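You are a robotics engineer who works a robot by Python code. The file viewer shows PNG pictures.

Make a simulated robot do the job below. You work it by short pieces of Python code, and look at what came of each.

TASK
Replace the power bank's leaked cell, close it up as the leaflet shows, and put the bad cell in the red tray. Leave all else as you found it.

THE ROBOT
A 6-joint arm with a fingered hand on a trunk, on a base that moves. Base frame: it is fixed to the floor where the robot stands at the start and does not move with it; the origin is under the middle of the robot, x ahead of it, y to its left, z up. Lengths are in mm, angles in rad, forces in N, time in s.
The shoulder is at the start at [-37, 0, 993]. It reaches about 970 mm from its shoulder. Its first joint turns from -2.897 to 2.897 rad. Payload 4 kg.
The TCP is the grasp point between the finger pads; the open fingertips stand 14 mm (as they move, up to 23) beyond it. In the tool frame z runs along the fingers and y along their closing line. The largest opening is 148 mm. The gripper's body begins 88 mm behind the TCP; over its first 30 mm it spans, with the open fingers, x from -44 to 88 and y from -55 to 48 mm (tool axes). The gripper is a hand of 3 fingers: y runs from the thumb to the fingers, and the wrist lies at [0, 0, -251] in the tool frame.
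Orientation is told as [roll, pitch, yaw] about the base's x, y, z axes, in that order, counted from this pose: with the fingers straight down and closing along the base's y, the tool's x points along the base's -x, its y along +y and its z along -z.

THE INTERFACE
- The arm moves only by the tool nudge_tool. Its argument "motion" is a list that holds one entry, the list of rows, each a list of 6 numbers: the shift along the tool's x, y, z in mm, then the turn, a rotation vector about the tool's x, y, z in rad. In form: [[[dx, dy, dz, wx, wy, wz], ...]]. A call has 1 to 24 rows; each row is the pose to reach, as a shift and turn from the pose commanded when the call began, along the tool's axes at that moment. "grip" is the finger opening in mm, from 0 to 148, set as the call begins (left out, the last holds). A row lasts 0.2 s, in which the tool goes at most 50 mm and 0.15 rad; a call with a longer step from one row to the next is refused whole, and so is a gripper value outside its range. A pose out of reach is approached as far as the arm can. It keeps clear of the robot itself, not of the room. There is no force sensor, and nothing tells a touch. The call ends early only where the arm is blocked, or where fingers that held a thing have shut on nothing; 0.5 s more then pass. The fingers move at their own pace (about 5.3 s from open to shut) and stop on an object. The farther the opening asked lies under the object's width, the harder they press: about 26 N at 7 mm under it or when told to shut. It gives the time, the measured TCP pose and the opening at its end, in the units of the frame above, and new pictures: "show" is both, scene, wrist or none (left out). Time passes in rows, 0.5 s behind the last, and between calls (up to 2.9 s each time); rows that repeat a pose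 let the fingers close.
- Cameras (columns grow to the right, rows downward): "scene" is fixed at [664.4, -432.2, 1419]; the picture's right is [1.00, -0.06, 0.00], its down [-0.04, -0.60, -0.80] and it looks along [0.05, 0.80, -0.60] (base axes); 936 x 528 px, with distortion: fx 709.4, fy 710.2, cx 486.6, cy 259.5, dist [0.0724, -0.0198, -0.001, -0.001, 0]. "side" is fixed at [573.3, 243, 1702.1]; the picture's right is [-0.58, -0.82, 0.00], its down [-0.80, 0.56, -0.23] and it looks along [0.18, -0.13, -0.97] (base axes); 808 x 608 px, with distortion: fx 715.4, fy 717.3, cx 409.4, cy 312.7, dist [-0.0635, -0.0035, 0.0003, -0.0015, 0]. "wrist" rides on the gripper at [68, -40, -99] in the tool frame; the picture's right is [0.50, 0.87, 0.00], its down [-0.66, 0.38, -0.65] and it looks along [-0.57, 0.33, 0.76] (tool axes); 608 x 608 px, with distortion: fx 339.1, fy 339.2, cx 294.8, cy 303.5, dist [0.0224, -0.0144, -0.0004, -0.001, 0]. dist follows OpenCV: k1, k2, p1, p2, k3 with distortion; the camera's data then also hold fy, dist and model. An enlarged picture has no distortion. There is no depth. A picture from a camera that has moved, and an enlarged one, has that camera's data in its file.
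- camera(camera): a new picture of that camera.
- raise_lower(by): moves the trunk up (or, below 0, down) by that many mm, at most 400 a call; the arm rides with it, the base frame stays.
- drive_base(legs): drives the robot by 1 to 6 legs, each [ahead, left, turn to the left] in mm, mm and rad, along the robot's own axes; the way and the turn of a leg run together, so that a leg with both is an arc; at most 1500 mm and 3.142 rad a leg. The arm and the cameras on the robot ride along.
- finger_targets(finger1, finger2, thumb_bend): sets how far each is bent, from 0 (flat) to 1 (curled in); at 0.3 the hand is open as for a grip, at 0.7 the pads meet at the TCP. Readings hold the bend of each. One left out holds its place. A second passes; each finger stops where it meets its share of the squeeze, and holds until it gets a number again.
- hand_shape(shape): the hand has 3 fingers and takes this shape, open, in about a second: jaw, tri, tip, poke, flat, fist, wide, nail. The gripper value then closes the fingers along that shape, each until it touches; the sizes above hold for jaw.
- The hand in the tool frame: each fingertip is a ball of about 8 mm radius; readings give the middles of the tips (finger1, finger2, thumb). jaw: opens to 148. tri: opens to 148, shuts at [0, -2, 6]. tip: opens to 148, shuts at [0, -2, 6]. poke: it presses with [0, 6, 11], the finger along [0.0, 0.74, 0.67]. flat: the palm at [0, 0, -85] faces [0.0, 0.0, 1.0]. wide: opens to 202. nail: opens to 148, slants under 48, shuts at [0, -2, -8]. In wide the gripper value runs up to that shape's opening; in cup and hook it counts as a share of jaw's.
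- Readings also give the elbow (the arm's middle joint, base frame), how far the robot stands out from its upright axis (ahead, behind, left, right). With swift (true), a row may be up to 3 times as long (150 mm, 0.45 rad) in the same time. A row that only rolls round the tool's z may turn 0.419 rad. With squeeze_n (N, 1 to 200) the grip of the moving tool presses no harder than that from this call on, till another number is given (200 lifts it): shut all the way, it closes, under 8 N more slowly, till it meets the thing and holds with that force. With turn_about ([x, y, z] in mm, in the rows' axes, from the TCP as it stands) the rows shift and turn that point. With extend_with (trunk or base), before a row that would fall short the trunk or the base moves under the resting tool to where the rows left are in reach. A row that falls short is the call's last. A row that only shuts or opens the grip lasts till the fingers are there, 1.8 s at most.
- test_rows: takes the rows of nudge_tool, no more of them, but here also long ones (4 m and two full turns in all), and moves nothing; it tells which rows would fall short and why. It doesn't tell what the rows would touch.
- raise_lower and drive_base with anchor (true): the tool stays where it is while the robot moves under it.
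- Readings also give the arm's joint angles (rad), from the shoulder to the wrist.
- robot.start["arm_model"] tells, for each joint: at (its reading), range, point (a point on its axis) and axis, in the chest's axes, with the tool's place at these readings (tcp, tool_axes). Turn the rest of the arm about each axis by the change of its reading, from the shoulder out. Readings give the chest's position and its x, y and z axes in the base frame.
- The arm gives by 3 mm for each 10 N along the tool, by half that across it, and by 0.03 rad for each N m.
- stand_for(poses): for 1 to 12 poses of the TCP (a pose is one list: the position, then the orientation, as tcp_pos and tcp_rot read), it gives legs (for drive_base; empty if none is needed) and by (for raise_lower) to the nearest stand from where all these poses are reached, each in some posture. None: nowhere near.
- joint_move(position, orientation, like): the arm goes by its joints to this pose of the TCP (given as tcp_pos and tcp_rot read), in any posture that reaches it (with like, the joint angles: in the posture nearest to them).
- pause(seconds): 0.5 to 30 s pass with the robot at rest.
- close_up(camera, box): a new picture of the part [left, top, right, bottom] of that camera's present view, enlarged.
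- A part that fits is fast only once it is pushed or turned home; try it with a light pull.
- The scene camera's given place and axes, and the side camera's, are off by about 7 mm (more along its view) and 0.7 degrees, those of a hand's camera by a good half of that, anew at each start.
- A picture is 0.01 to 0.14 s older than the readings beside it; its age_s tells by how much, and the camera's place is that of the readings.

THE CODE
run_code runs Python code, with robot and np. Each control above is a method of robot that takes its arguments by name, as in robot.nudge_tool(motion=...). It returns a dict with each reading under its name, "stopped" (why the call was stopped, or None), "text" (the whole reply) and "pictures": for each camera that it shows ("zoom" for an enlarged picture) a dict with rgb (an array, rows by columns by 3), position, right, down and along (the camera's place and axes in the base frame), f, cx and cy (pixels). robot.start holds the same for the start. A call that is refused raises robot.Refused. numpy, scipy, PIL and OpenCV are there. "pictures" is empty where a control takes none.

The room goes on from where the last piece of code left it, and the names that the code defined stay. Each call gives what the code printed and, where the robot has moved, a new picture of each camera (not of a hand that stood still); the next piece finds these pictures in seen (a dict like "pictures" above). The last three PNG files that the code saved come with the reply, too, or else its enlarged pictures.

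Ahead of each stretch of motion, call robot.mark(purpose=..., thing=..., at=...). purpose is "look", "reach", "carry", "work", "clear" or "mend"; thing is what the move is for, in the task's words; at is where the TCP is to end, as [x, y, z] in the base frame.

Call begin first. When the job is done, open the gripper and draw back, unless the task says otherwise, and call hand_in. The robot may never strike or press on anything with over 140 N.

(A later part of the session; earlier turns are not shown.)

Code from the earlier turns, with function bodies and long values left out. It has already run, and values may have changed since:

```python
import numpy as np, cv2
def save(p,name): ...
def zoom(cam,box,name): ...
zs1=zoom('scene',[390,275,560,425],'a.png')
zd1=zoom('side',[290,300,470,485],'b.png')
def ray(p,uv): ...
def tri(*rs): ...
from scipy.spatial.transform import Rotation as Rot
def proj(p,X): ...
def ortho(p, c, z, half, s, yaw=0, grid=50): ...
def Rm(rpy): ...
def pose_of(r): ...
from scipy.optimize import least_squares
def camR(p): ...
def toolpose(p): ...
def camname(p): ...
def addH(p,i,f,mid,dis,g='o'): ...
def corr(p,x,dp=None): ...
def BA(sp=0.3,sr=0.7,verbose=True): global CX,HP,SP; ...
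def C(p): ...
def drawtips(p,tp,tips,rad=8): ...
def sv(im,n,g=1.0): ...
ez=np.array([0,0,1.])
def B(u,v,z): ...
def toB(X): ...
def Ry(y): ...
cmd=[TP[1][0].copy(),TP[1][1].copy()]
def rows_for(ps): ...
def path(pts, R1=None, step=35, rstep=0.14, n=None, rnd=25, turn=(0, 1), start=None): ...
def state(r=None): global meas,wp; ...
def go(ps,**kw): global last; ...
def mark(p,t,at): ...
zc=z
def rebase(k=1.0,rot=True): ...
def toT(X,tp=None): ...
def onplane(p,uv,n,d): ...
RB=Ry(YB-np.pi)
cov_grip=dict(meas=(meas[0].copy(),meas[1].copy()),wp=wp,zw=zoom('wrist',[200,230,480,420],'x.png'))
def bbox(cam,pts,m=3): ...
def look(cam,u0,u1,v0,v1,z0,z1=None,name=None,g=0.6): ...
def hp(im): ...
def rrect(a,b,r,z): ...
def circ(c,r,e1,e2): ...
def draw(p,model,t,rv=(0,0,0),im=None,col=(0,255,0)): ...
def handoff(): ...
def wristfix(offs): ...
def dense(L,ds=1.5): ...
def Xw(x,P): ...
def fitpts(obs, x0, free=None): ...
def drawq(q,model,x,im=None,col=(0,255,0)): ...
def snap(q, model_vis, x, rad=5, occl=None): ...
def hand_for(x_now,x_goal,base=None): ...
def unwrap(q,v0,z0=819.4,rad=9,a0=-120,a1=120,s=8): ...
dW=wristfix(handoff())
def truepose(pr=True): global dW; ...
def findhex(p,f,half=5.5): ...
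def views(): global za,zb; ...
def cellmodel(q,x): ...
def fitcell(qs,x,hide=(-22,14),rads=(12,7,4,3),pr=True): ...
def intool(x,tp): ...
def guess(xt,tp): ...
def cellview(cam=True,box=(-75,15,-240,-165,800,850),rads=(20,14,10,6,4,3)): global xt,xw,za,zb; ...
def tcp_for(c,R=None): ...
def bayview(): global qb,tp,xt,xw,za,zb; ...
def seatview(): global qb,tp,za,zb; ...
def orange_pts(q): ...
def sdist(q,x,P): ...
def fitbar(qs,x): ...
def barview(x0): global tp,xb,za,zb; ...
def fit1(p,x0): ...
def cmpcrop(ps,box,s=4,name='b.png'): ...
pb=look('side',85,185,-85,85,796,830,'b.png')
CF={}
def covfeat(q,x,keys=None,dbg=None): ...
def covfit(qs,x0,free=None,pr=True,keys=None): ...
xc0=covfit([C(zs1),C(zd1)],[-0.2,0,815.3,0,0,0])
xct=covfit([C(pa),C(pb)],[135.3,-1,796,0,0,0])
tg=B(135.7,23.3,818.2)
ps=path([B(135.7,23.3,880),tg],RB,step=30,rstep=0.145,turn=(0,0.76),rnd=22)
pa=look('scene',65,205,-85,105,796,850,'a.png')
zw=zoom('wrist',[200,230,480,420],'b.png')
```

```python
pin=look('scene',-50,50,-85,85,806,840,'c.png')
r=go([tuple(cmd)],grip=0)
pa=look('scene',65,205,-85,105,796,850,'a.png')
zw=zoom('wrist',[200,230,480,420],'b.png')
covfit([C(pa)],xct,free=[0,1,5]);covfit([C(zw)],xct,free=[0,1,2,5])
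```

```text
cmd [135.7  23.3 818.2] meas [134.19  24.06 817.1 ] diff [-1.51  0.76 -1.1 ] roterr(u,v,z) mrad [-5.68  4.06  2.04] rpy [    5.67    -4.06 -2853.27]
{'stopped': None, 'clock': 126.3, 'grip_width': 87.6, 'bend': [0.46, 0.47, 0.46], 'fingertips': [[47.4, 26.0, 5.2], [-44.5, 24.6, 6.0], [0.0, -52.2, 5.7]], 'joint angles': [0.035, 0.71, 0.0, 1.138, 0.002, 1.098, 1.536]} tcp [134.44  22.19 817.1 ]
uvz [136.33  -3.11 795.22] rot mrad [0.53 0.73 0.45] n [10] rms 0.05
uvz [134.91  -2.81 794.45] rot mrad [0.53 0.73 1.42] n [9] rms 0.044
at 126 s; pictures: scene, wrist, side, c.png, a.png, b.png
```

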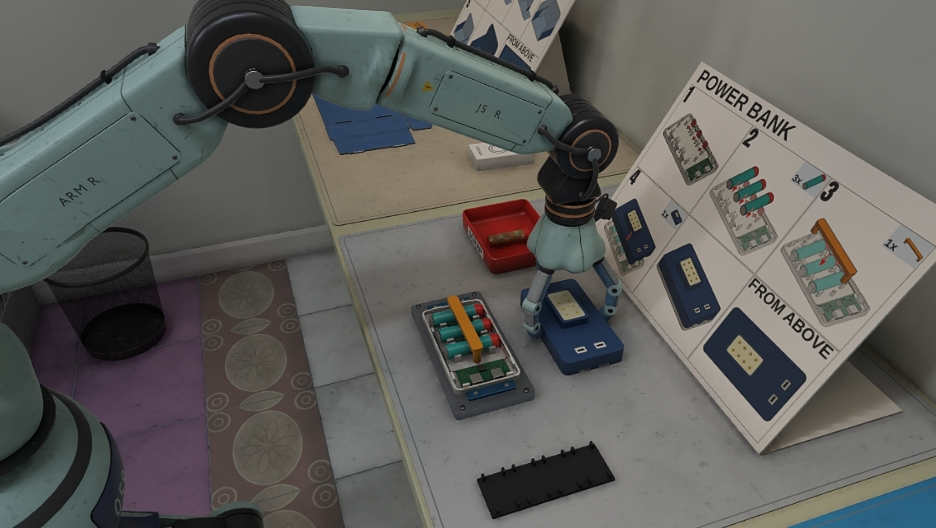

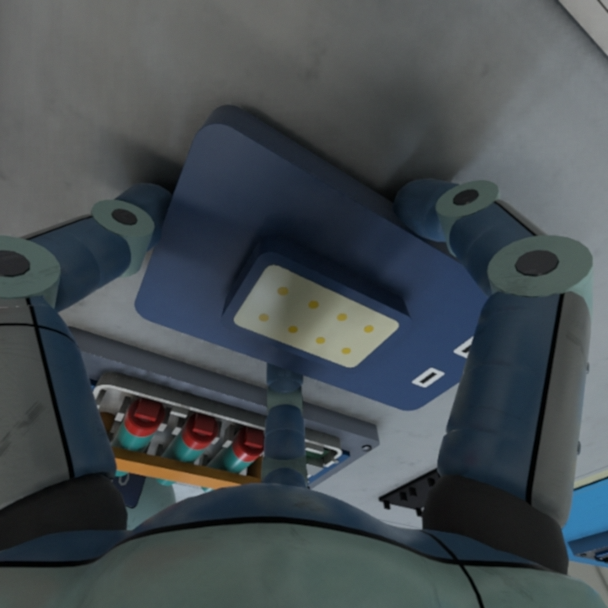

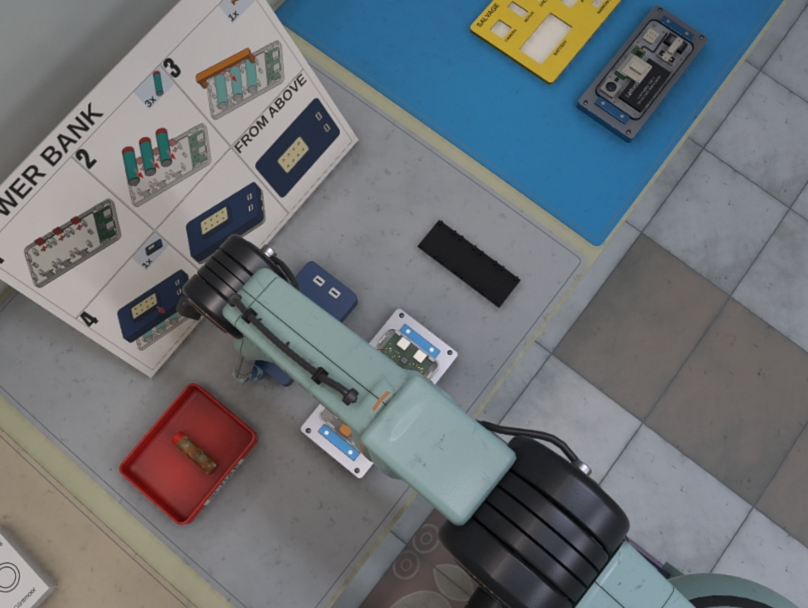

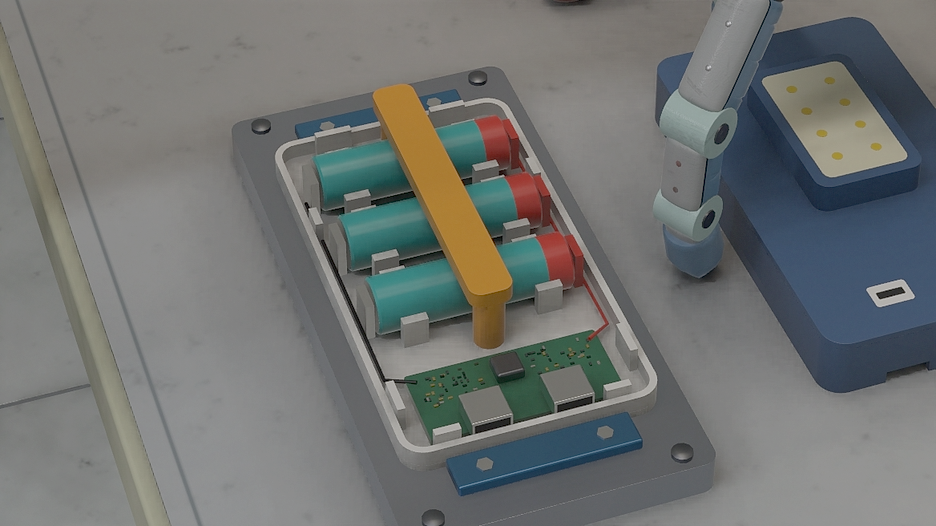

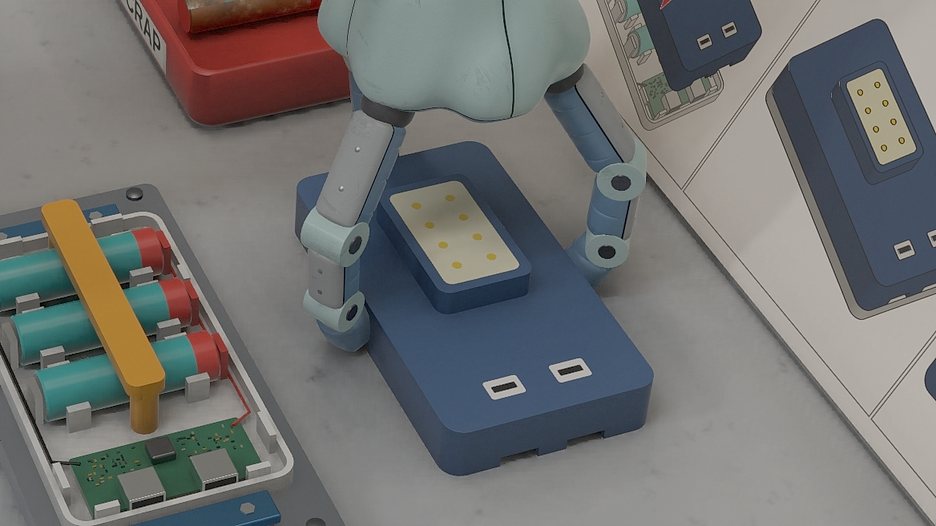

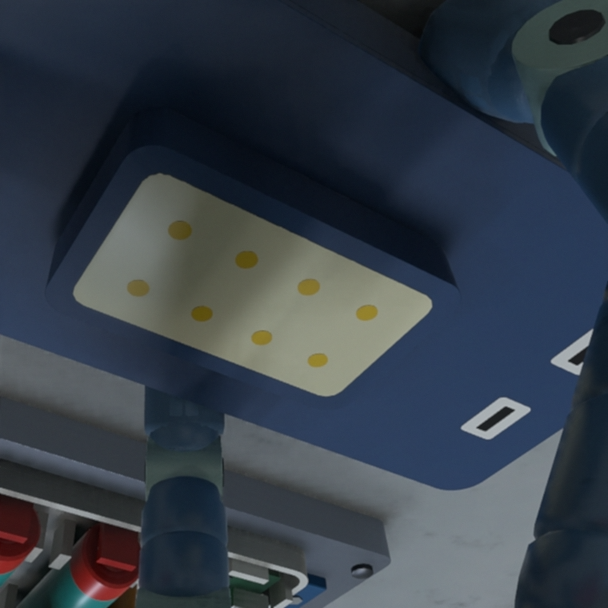

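```python
mark('carry',"power bank's cover",B(-0.7,26.3,838.3))
ps=path([B(135.7,23.3,882),B(-0.7,26.3,882),B(-0.7,26.3,863)],RB,step=24,rnd=22)
print(len(ps))
r=go(ps)
def cmeas(x0):
    global pa,zw,pb
    pa=look('scene',-60,60,-90,90,806,x0[2]+35,'a.png')
    zw=zoom('wrist',[200,230,480,420],'b.png')
    truepose()
    qw=corr(zw,CX,dW)
    print('wrist');xw=covfit([qw],x0)
    print('scene');covfit([C(pa)],xw)
    print('both');return covfit([C(pa),qw],xw)
xn=cmeas([-0.1,0,840,0,0,0])
```

```text
11
cmd [ -0.7  26.3 863. ] meas [ -0.24  26.47 862.7 ] diff [ 0.46  0.17 -0.3 ] roterr(u,v,z) mrad [-4.19  4.84  3.43] rpy [    4.19    -4.85 -2851.87]
{'stopped': None, 'clock': 128.9, 'grip_width': 87.6, 'bend': [0.45, 0.47, 0.47], 'fingertips': [[45.7, 27.3, 5.9], [-44.5, 24.6, 6.0], [0.0, -52.2, 5.7]], 'joint angles': [0.038, 0.309, 0.0, 1.744, 0.003, 0.892, 1.531]} tcp [ -1.03  25.89 861.6 ]
true [ -0.4   26.22 862.75] true-cmd [ 0.3  -0.08 -0.25] 1
wrist
uvz [  0.09  -0.94 839.98] rot mrad [ 2.41 -0.02 -2.6 ] n [9] rms 0.034
scene
uvz [  0.34  -0.9  840.91] rot mrad [ 4.46 -1.48 -5.1 ] n [10] rms 0.018
both
uvz [  0.53  -0.49 840.51] rot mrad [ 5.28 -2.22 -5.23] n [10, 9] rms 0.066
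at 129 s; pictures: scene, wrist, side, a.png, b.png
```

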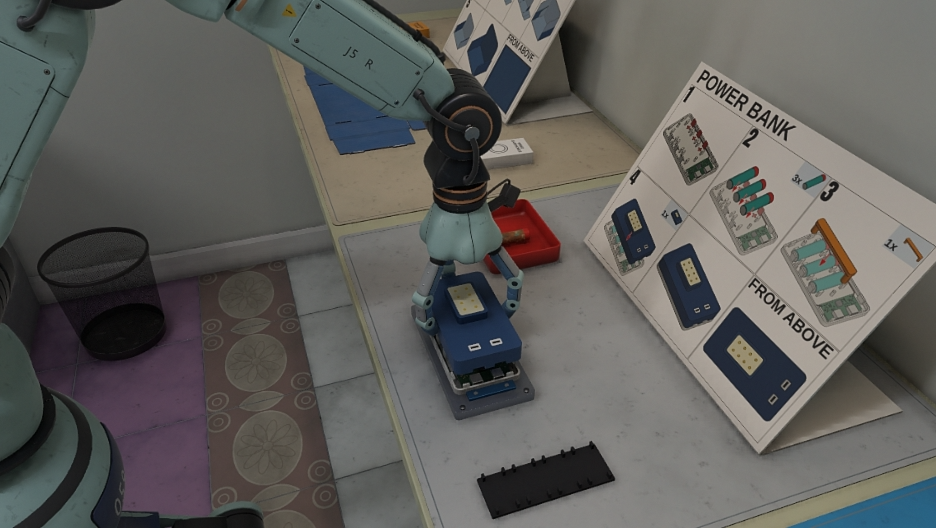

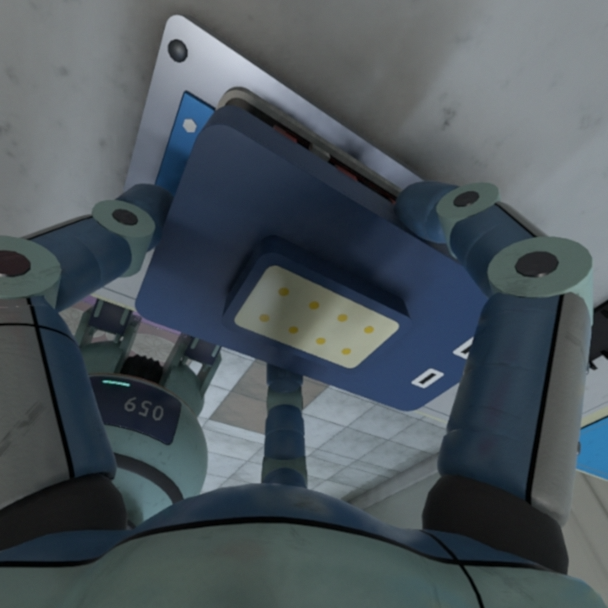

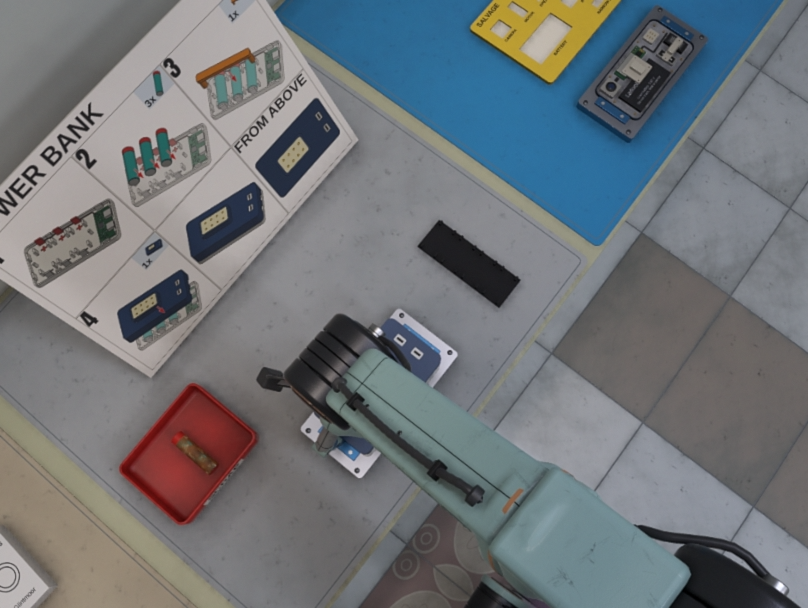

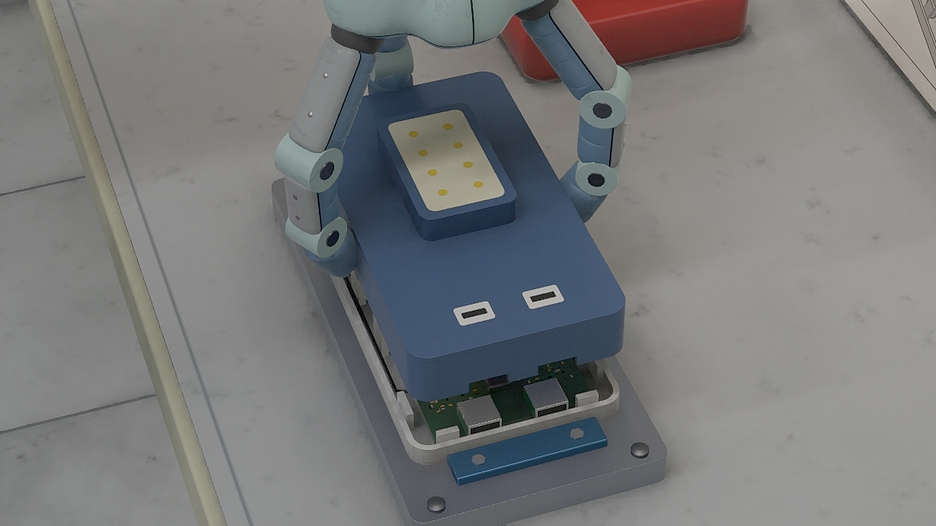

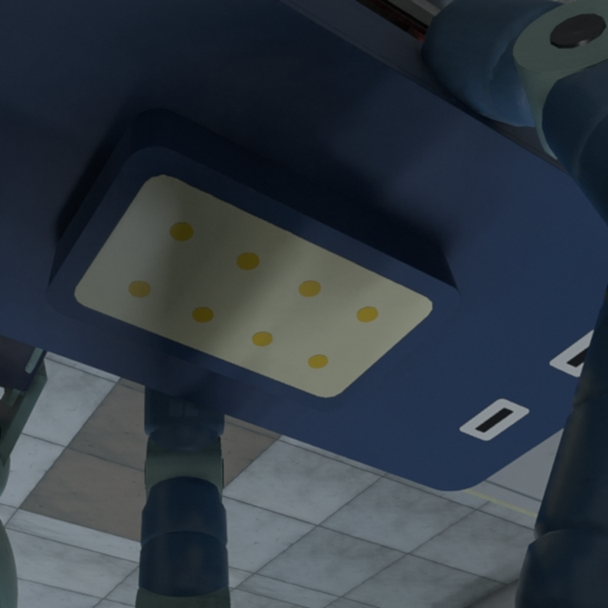

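```python
xn=np.array([0.45,-0.65,840.5,0.0048,-0.0015,-0.005])
t,R=hand_for(xn,[-0.11,0,823.5,0,0,0.0003])
r=go(path([t],R,n=4))
xn=cmeas([-0.1,0,823.5,0,0,0])
pb=look('side',-50,50,-90,-20,806,850,'c.png')
print(covfeat(C(pb),xn,['usbL','usbR']))
x2=covfit([C(pa),C(pb)],xn)
```

```text
cmd [ -1.37  27.05 845.87] meas [ -0.36  25.72 846.27] diff [ 1.01 -1.33  0.4 ] roterr(u,v,z) mrad [-0.78  2.17 -2.83] rpy [    5.56    -3.68 -2852.83]
{'stopped': None, 'clock': 130.0, 'grip_width': 87.3, 'bend': [0.45, 0.47, 0.47], 'fingertips': [[45.7, 27.3, 5.9], [-44.5, 24.6, 6.0], [0.0, -52.2, 5.7]], 'joint angles': [0.038, 0.332, 0.0, 1.761, 0.003, 0.852, 1.531]} tcp [ -1.44  26.64 845.3 ]
true [ -0.5   26.41 846.38] true-cmd [ 0.86 -0.64  0.5 ] 1
wrist
uvz [  0.09  -0.93 823.66] rot mrad [ 2.08 -1.08 -1.9 ] n [9] rms 0.031
scene
uvz [  0.18  -0.76 823.92] rot mrad [ 4.67 -1.02 -2.79] n [10] rms 0.021
both
uvz [  0.21  -0.74 823.85] rot mrad [ 3.94 -0.94 -3.07] n [10, 9] rms 0.039
{'usbL': (array([464.51, 320.26]), np.float64(120.02000000000001)), 'usbR': (array([368.12, 244.8 ]), np.float64(119.97))}
uvz [  0.15  -0.8  823.95] rot mrad [ 4.5  -0.99 -3.59] n [10, 2] rms 0.033
at 130 s; pictures: scene, wrist, side, a.png, b.png, c.png
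```

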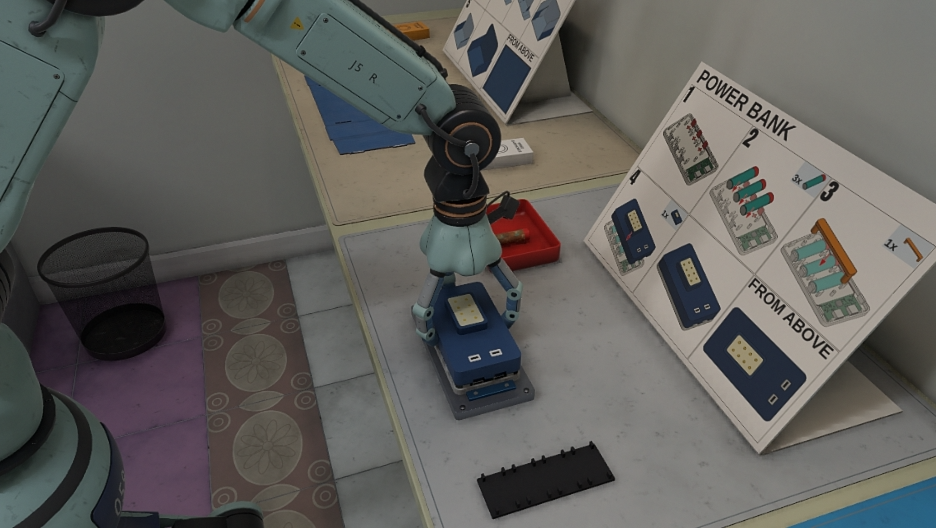

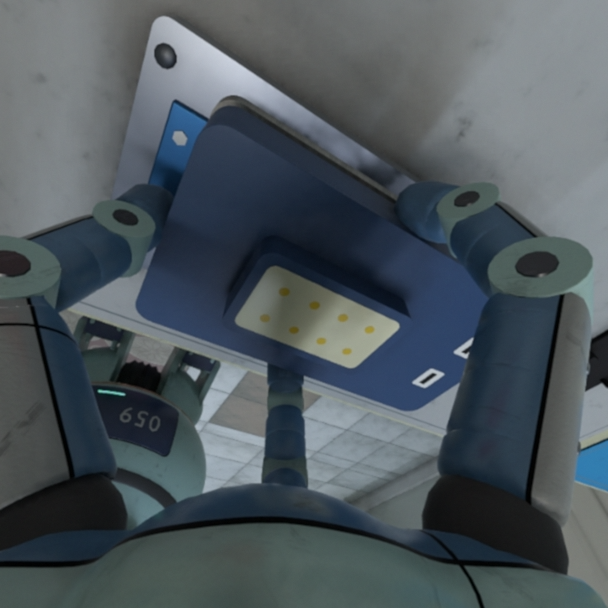

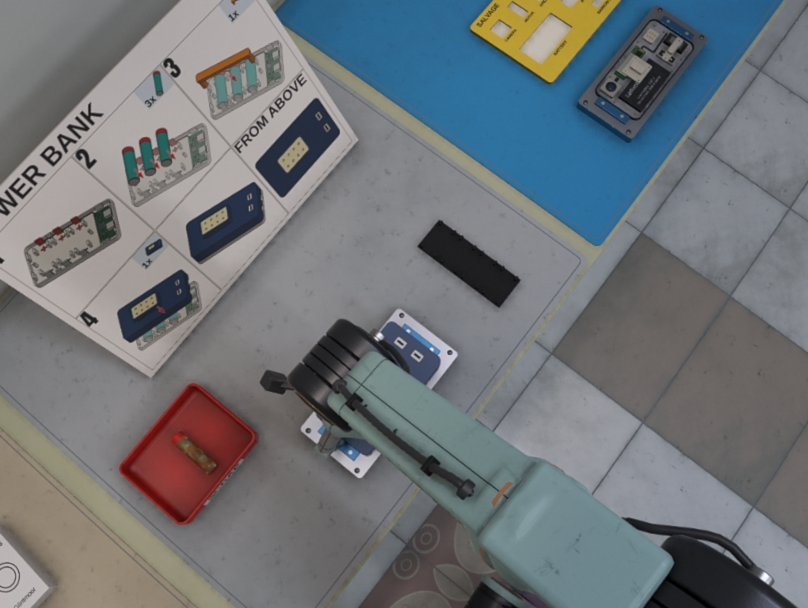

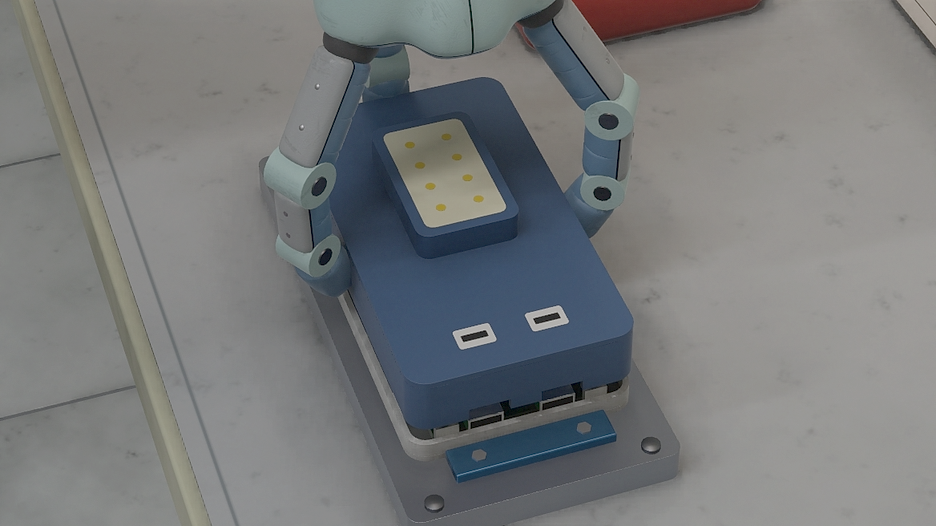

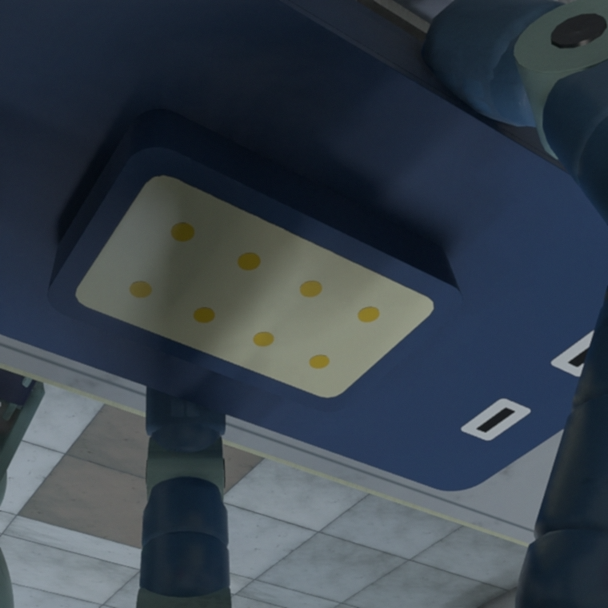

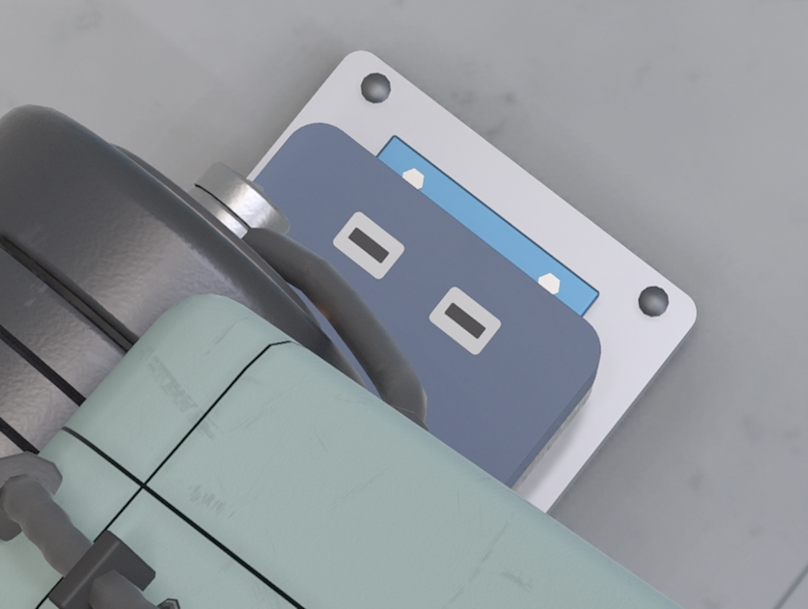

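```python
xn=np.array([0.17,-0.78,823.9,0.0043,-0.001,-0.0033])
t1,R=hand_for(xn,[-0.11,0,822.5,0,0,0.0003])
r=go([(t1,R),(t1-2.5*ez,R),(t1-5.5*ez,R),(t1-7.7*ez,R)])
xn=cmeas([-0.1,0,816.5,0,0,0])
pb=look('side',-50,50,-90,-20,806,850,None)
x2=covfit([C(pa),C(pb)],xn)
z2=robot.close_up(camera='scene',box=[430,345,550,420])['pictures']['zoom'];sv(np.vstack([zc['rgb'],z2['rgb']]),'c.png',0.6)
```

```text
cmd [ -1.73  27.92 836.65] meas [ -1.09  27.85 838.72] diff [ 0.64 -0.07  2.07] roterr(u,v,z) mrad [-3.01  0.85  1.93] rpy [   12.09    -3.42 -2844.49]
{'stopped': None, 'clock': 131.2, 'grip_width': 87.3, 'bend': [0.45, 0.47, 0.46], 'fingertips': [[47.3, 27.6, 6.5], [-44.0, 25.2, 6.1], [0.3, -51.5, 6.4]], 'joint angles': [0.031, 0.342, 0.0, 1.77, -0.009, 0.834, 1.538]} tcp [ -3.16  27.87 838.  ]
true [ -1.63  27.88 838.96] true-cmd [ 0.1  -0.04  2.3 ] 1
wrist
uvz [ -0.57   0.09 816.57] rot mrad [-2.88 -0.97  9.3 ] n [9] rms 0.027
scene
uvz [ -0.47   0.3  816.55] rot mrad [-0.53 -0.15  7.93] n [10] rms 0.019
both
uvz [ -0.53   0.19 816.65] rot mrad [-1.29  0.16  8.17] n [10, 9] rms 0.03
uvz [ -0.49   0.26 816.58] rot mrad [-0.7  -0.07  7.67] n [10, 2] rms 0.02
at 131 s; pictures: scene, wrist, side, a.png, b.png, c.png
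```

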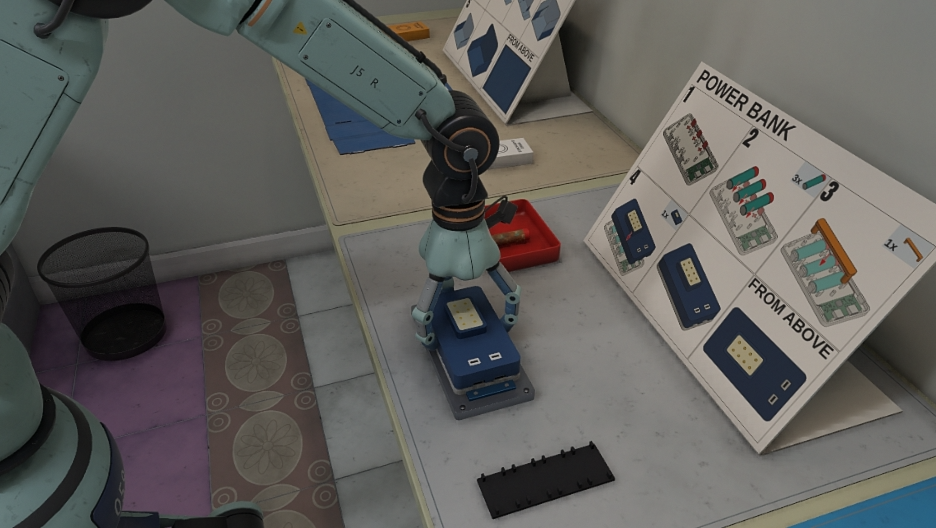

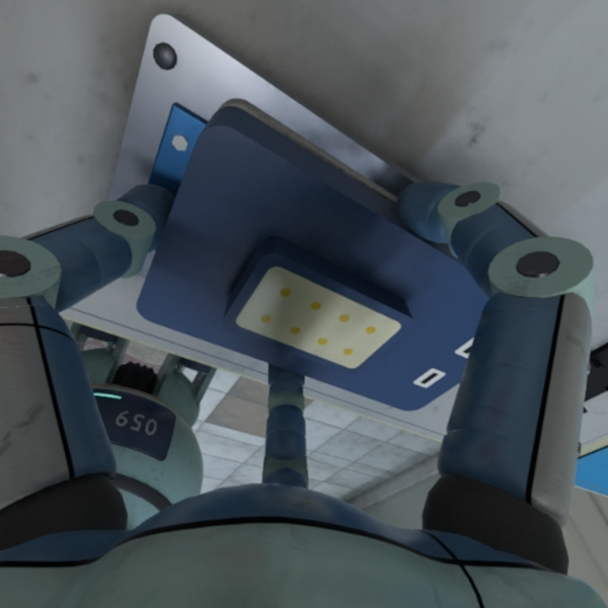

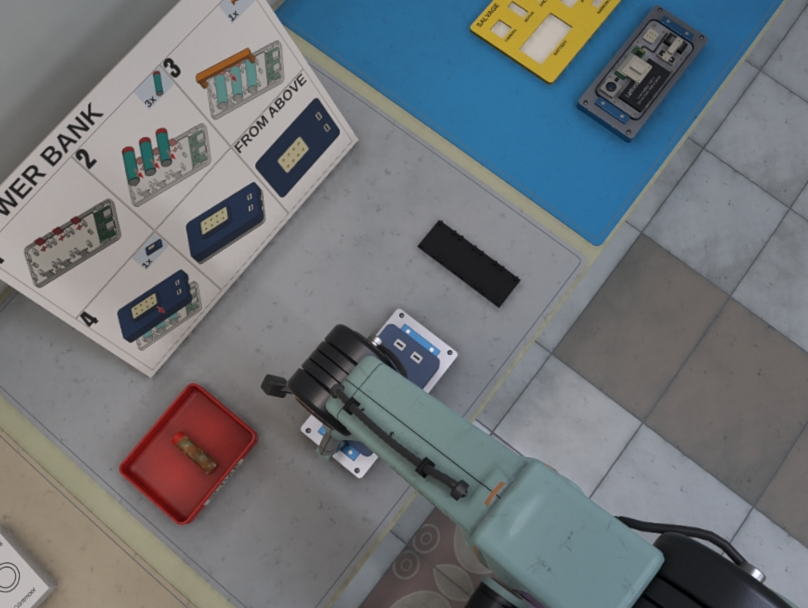

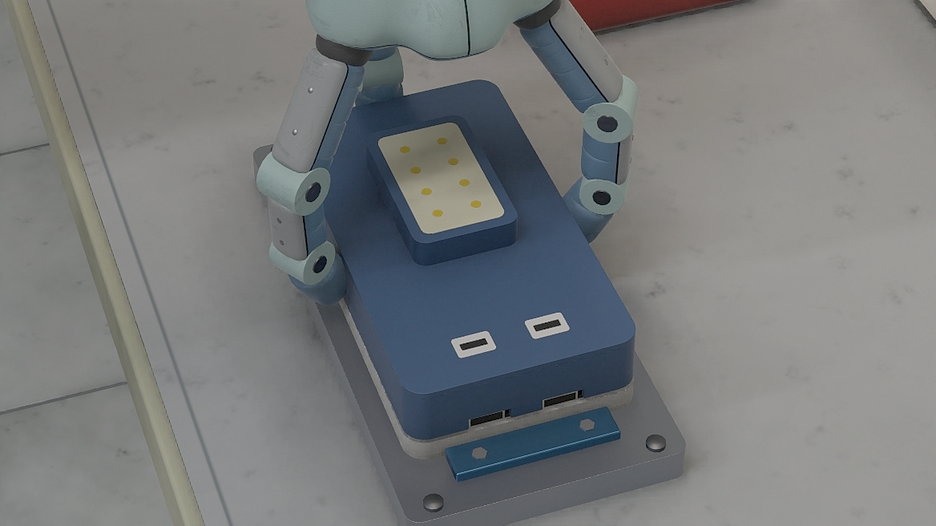

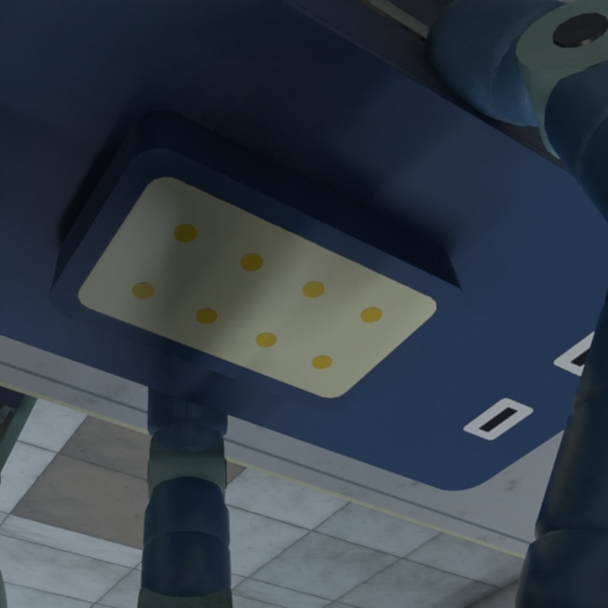

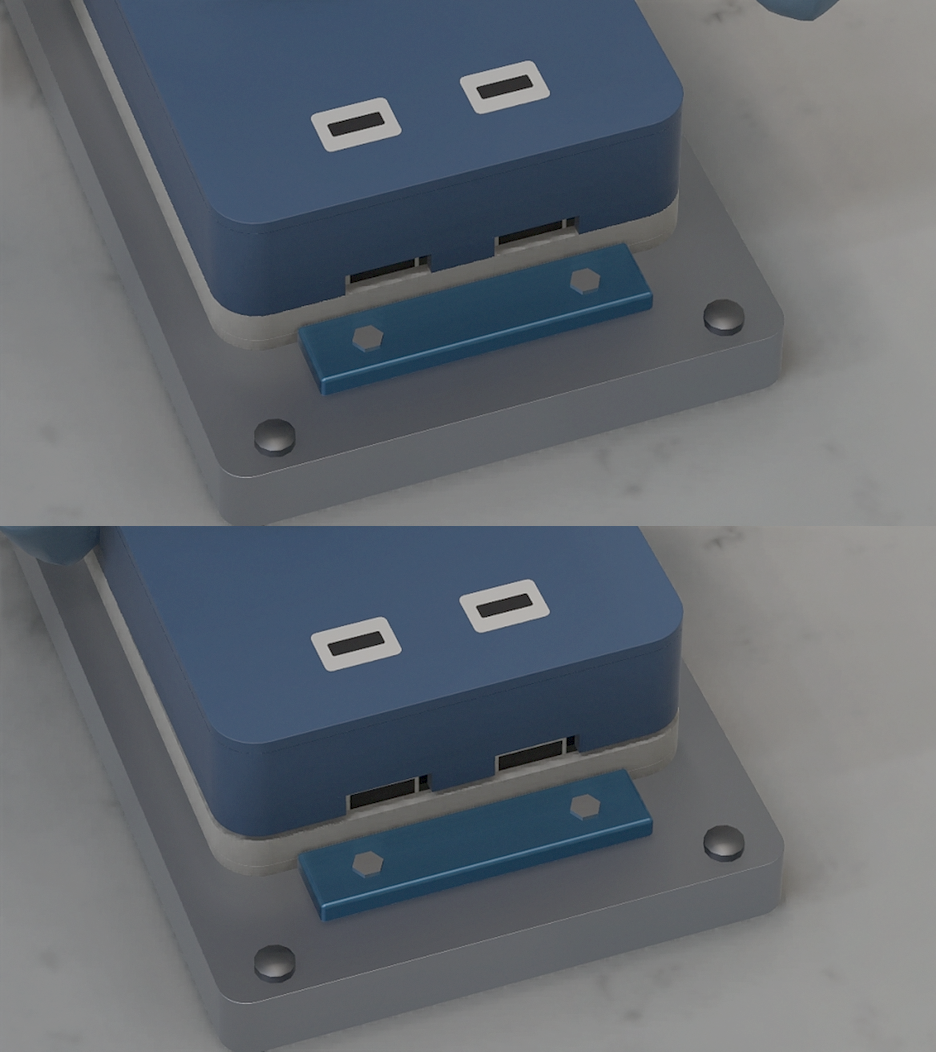

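```python
t1,R=hand_for(np.array([-0.5,0.25,816.58,0,0,0.006]),[-0.11,0,816.58,0,0,0.0003])
mark('work',"power bank's cover",t1-6.5*ez)
r=go([(t1-k*ez,R) for k in (1.5,3.5,5.3,6.5)])
def cchk(x0=[-0.1,0,816,0,0,0]):
    global pa,pb,z2
    pa=look('scene',-60,60,-90,90,806,851,'a.png');pb=look('side',-50,50,-90,-20,806,850,None)
    truepose();x=covfit([C(pa),C(pb)],x0)
    z2=robot.close_up(camera='scene',box=[430,345,550,420])['pictures']['zoom'];sv(np.vstack([zc['rgb'],z2['rgb']]),'c.png',0.6)
    return x
x2=cchk()
```

```text
cmd [ -1.18  27.68 830.15] meas [ -1.2   28.66 837.  ] diff [-0.02  0.98  6.84] roterr(u,v,z) mrad [-4.29 -0.22  1.4 ] rpy [   13.38    -2.34 -2850.71]
{'stopped': None, 'clock': 132.4, 'grip_width': 86.8, 'bend': [0.45, 0.46, 0.46], 'fingertips': [[45.6, 29.0, 6.7], [-44.4, 25.2, 5.0], [-0.4, -49.5, 4.8]], 'joint angles': [0.03, 0.349, 0.0, 1.766, -0.01, 0.829, 1.546]} tcp [ -2.57  28.12 835.1 ]
true [ -0.84  28.39 836.82] true-cmd [0.35 0.71 6.67] 1
uvz [ -0.18  -0.05 815.41] rot mrad [ 0.29 -0.51  1.44] n [10, 2] rms 0.019
at 132 s; pictures: scene, wrist, side, a.png, c.png
```

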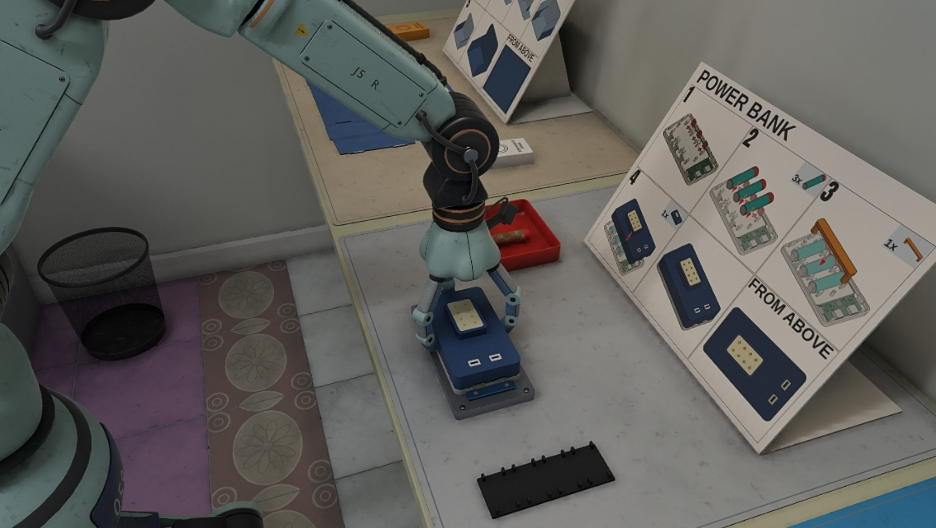

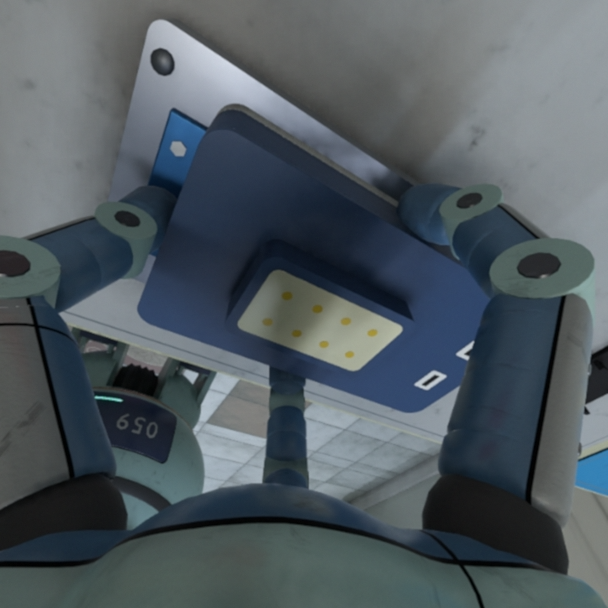

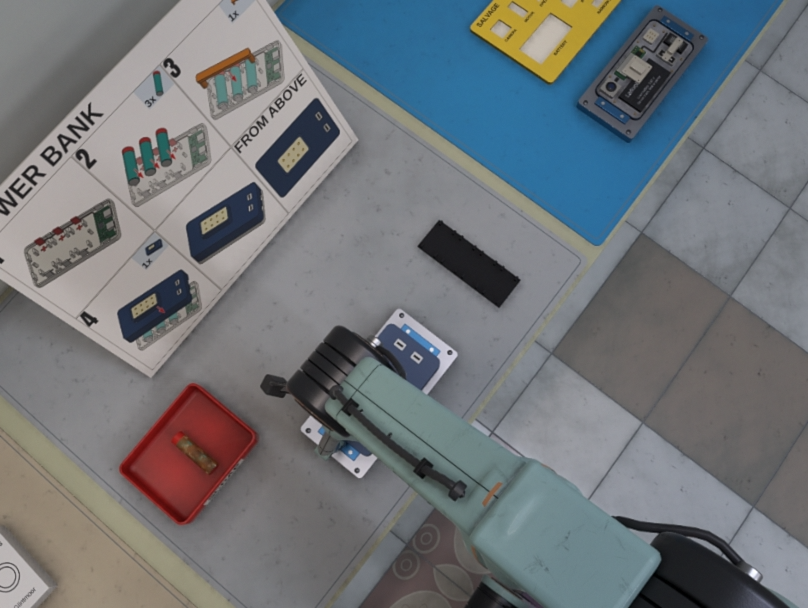

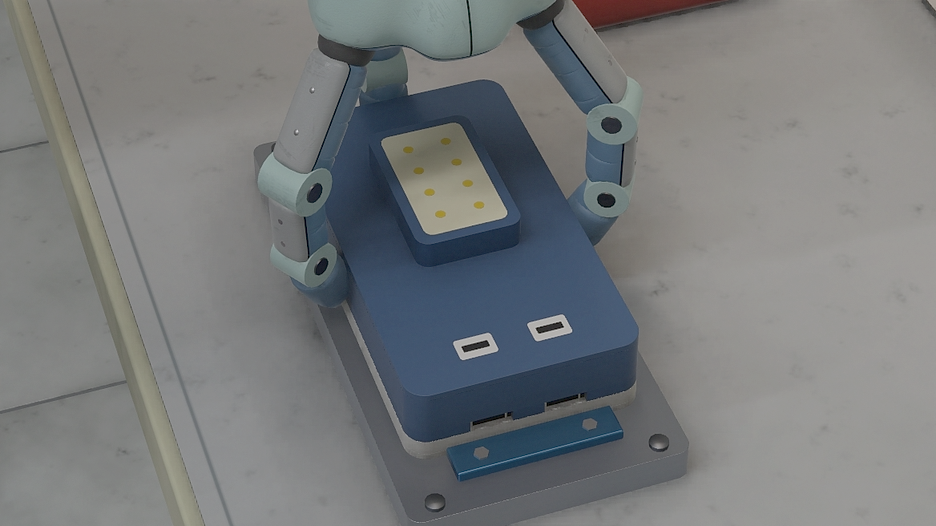

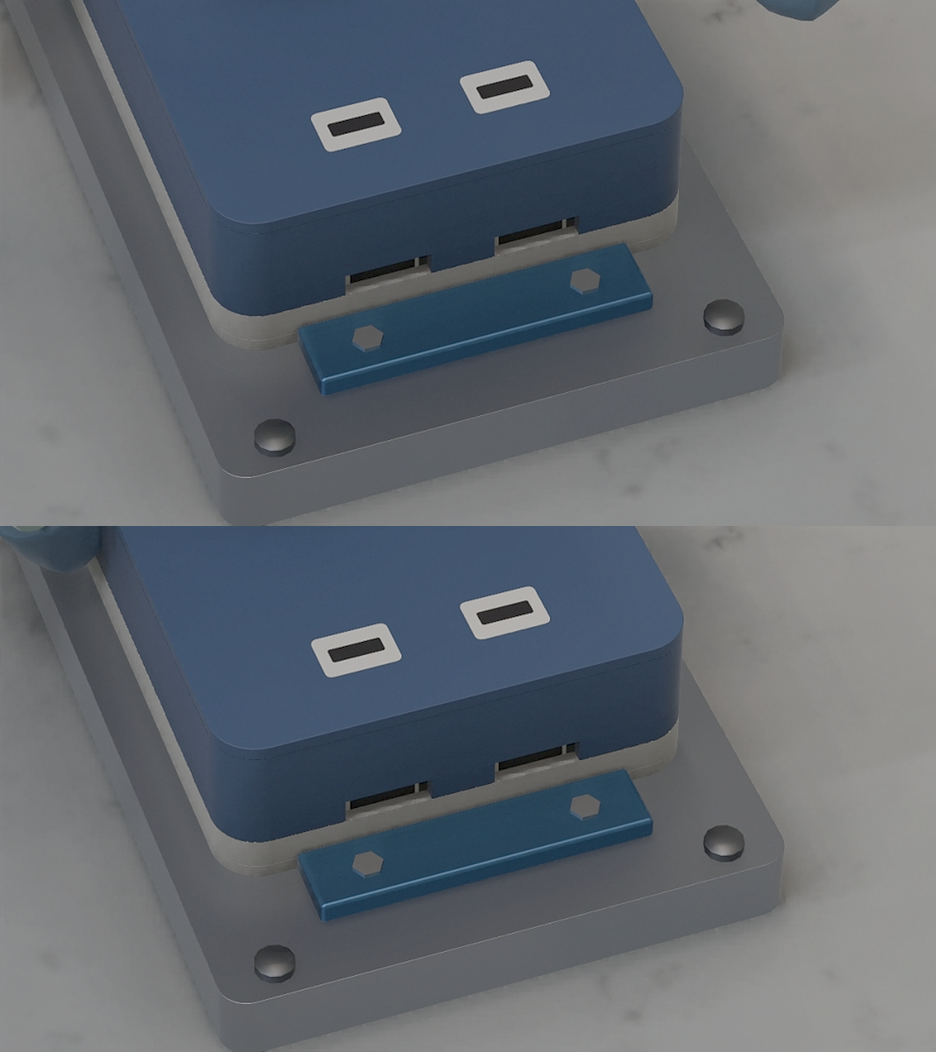

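```python
t0,R=cmd[0].copy(),cmd[1].copy()
te=t0.copy();te[2]=838.5
mark('work',"power bank's cover",te)
r=go(path([te],R,n=4))
x2=cchk()
```

```text
cmd [ -1.18  27.68 838.5 ] meas [ -0.97  26.6  837.78] diff [ 0.21 -1.08 -0.72] roterr(u,v,z) mrad [-2.4   3.51  3.12] rpy [   11.47    -6.06 -2848.99]
{'stopped': None, 'clock': 133.3, 'grip_width': 86.6, 'bend': [0.45, 0.46, 0.47], 'fingertips': [[45.6, 29.0, 6.7], [-45.0, 26.0, 5.2], [-0.4, -49.5, 4.8]], 'joint angles': [0.03, 0.346, 0.0, 1.766, -0.009, 0.834, 1.543]} tcp [ -1.95  27.73 838.2 ]
true [ -0.76  28.32 837.77] true-cmd [ 0.42  0.65 -0.73] 1
uvz [ -0.19  -0.05 815.4 ] rot mrad [ 0.77 -0.18  1.58] n [10, 2] rms 0.02
at 133 s; pictures: scene, wrist, side, a.png, c.png
```

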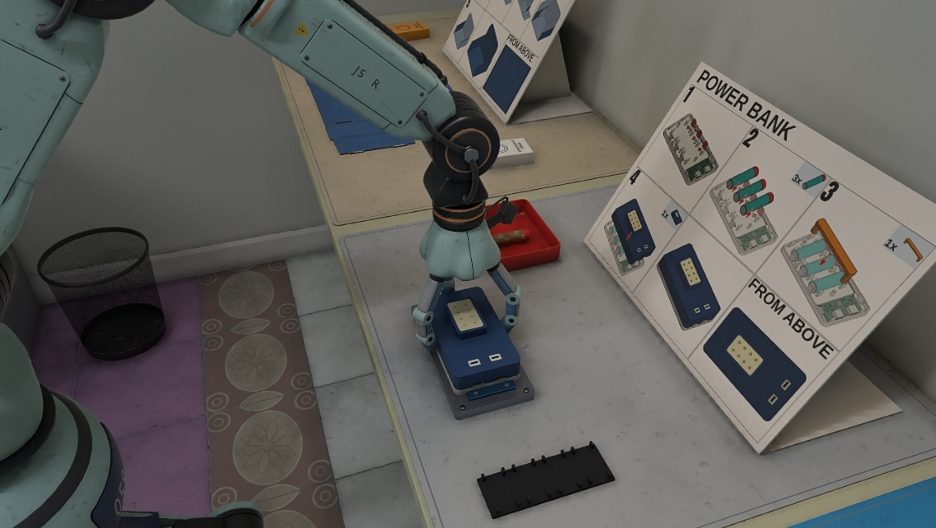

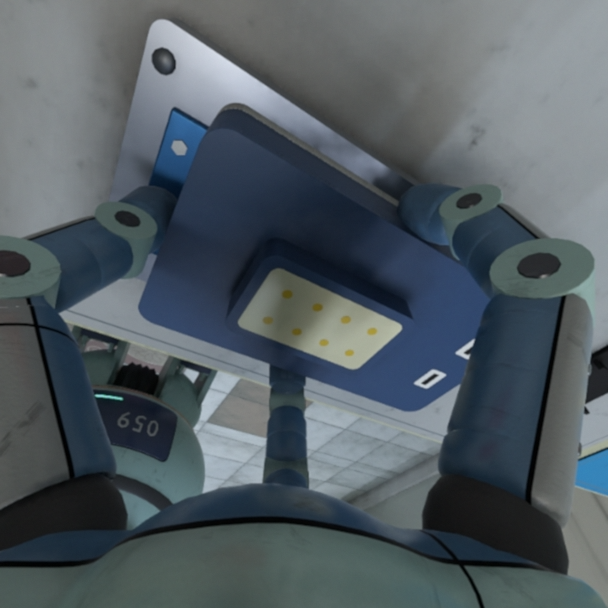

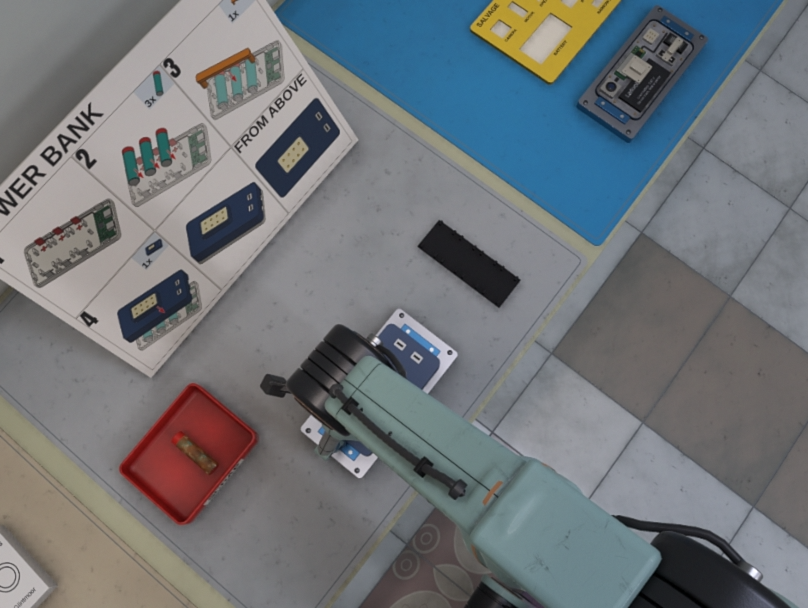

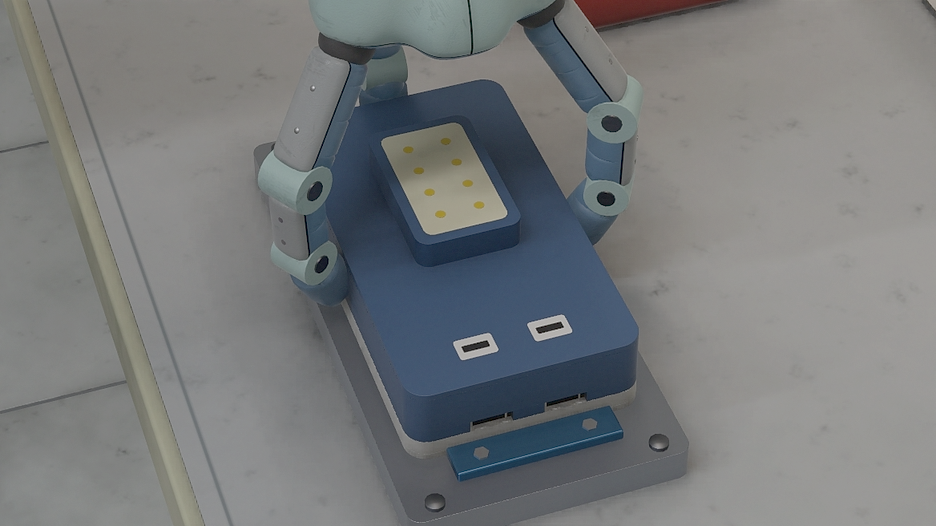

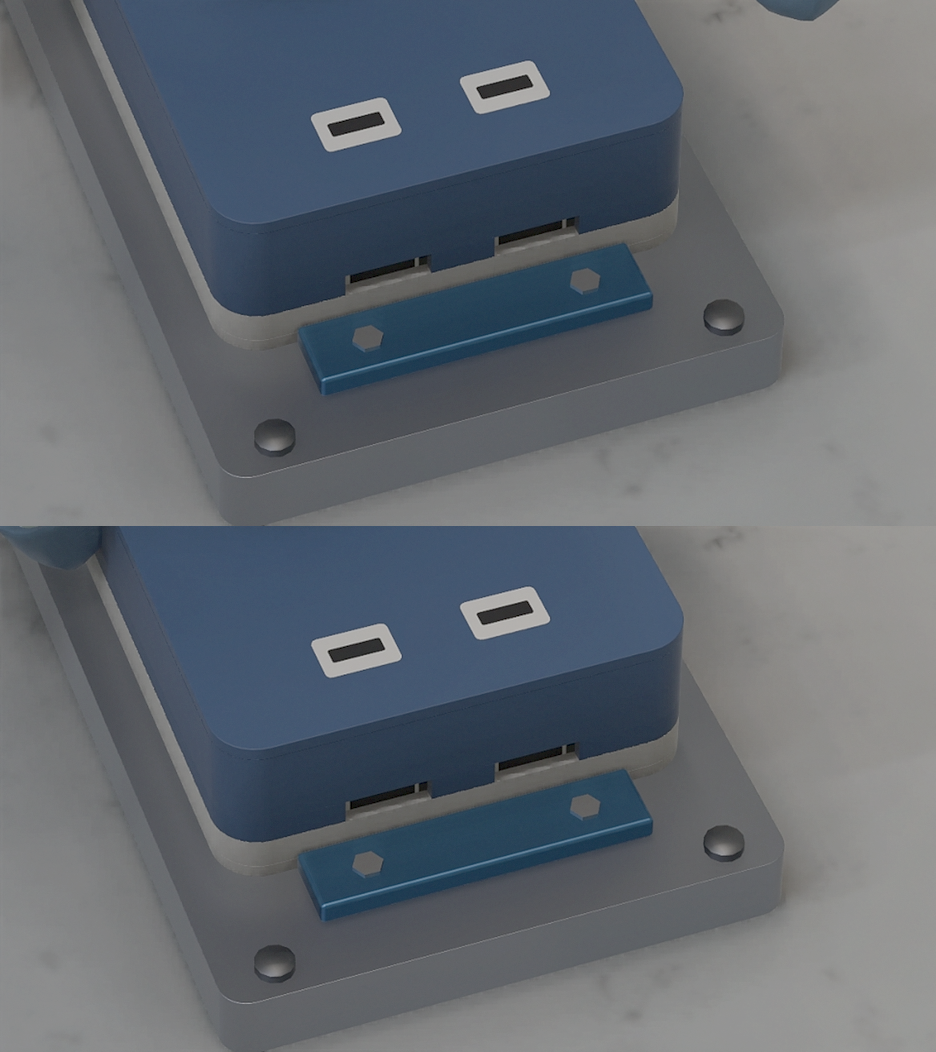

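```python
te=B(-110,27.7,990)
mark('clear',"power bank's cover",te)
r=go([tuple(cmd)],grip=112)
ps=path([B(-1.2,27.7,915),te],RB,step=35,rnd=30)
print(robot.test_rows(motion=[rows_for(ps)])['text'][:100])
r=go(ps)
f1=robot.close_up(camera='scene',box=[390,275,560,425])['pictures']['zoom'];f2=robot.close_up(camera='side',box=[290,300,470,485])['pictures']['zoom']
print('as found');covfit([C(zs1),C(zd1)],xc0);print('now');covfit([C(f1),C(f2)],xc0)
sv(np.vstack([zs1['rgb'],f1['rgb']]),'a.png',0.6)
look('side',70,200,125,285,796,826,'b.png');
```

```text
cmd [ -1.18  27.68 838.5 ] meas [ -1.97  28.99 838.72] diff [-0.79  1.31  0.22] roterr(u,v,z) mrad [-3.1   2.29 -1.39] rpy [   12.18    -4.84 -2853.5 ]
{'stopped': None, 'clock': 134.5, 'grip_width': 111.5, 'bend': [0.4, 0.4, 0.41], 'fingertips': [[56.5, 31.3, 5.9], [-55.8, 32.4, 6.2], [-0.5, -64.4, 6.7]], 'joint angles': [0.03, 0.346, 0.0, 1.766, -0.009, 0.836, 1.546]} tcp [ -1.54  28.75 837.2 ]
every row is in reach
fingertips at the last pose, as now bent (base frame): [[639.0, 199.0, 984.0],
cmd [-110.    27.7  990. ] meas [-110.88   29.22  991.41] diff [-0.88  1.52  1.41] roterr(u,v,z) mrad [-0.    1.57  3.28] rpy [   -0.      -1.57 -2852.01]
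{'stopped': None, 'clock': 136.5, 'grip_width': 111.6, 'bend': [0.4, 0.4, 0.4], 'fingertips': [[55.4, 32.5, 6.6], [-55.2, 31.8, 6.4], [-0.5, -64.4, 6.7]], 'joint angles': [0.049, -0.108, 0.0, 1.946, 0.009, 1.103, 1.518]} tcp [-111.33   28.34  989.3 ]
as found
uvz [ -0.11  -0.01 815.36] rot mrad [0.07 0.08 0.33] n [10, 10] rms 0.035
now
uvz [ -0.12  -0.01 815.36] rot mrad [0.17 0.16 1.15] n [10, 10] rms 0.037
at 137 s; pictures: scene, wrist, side, a.png, b.png
```

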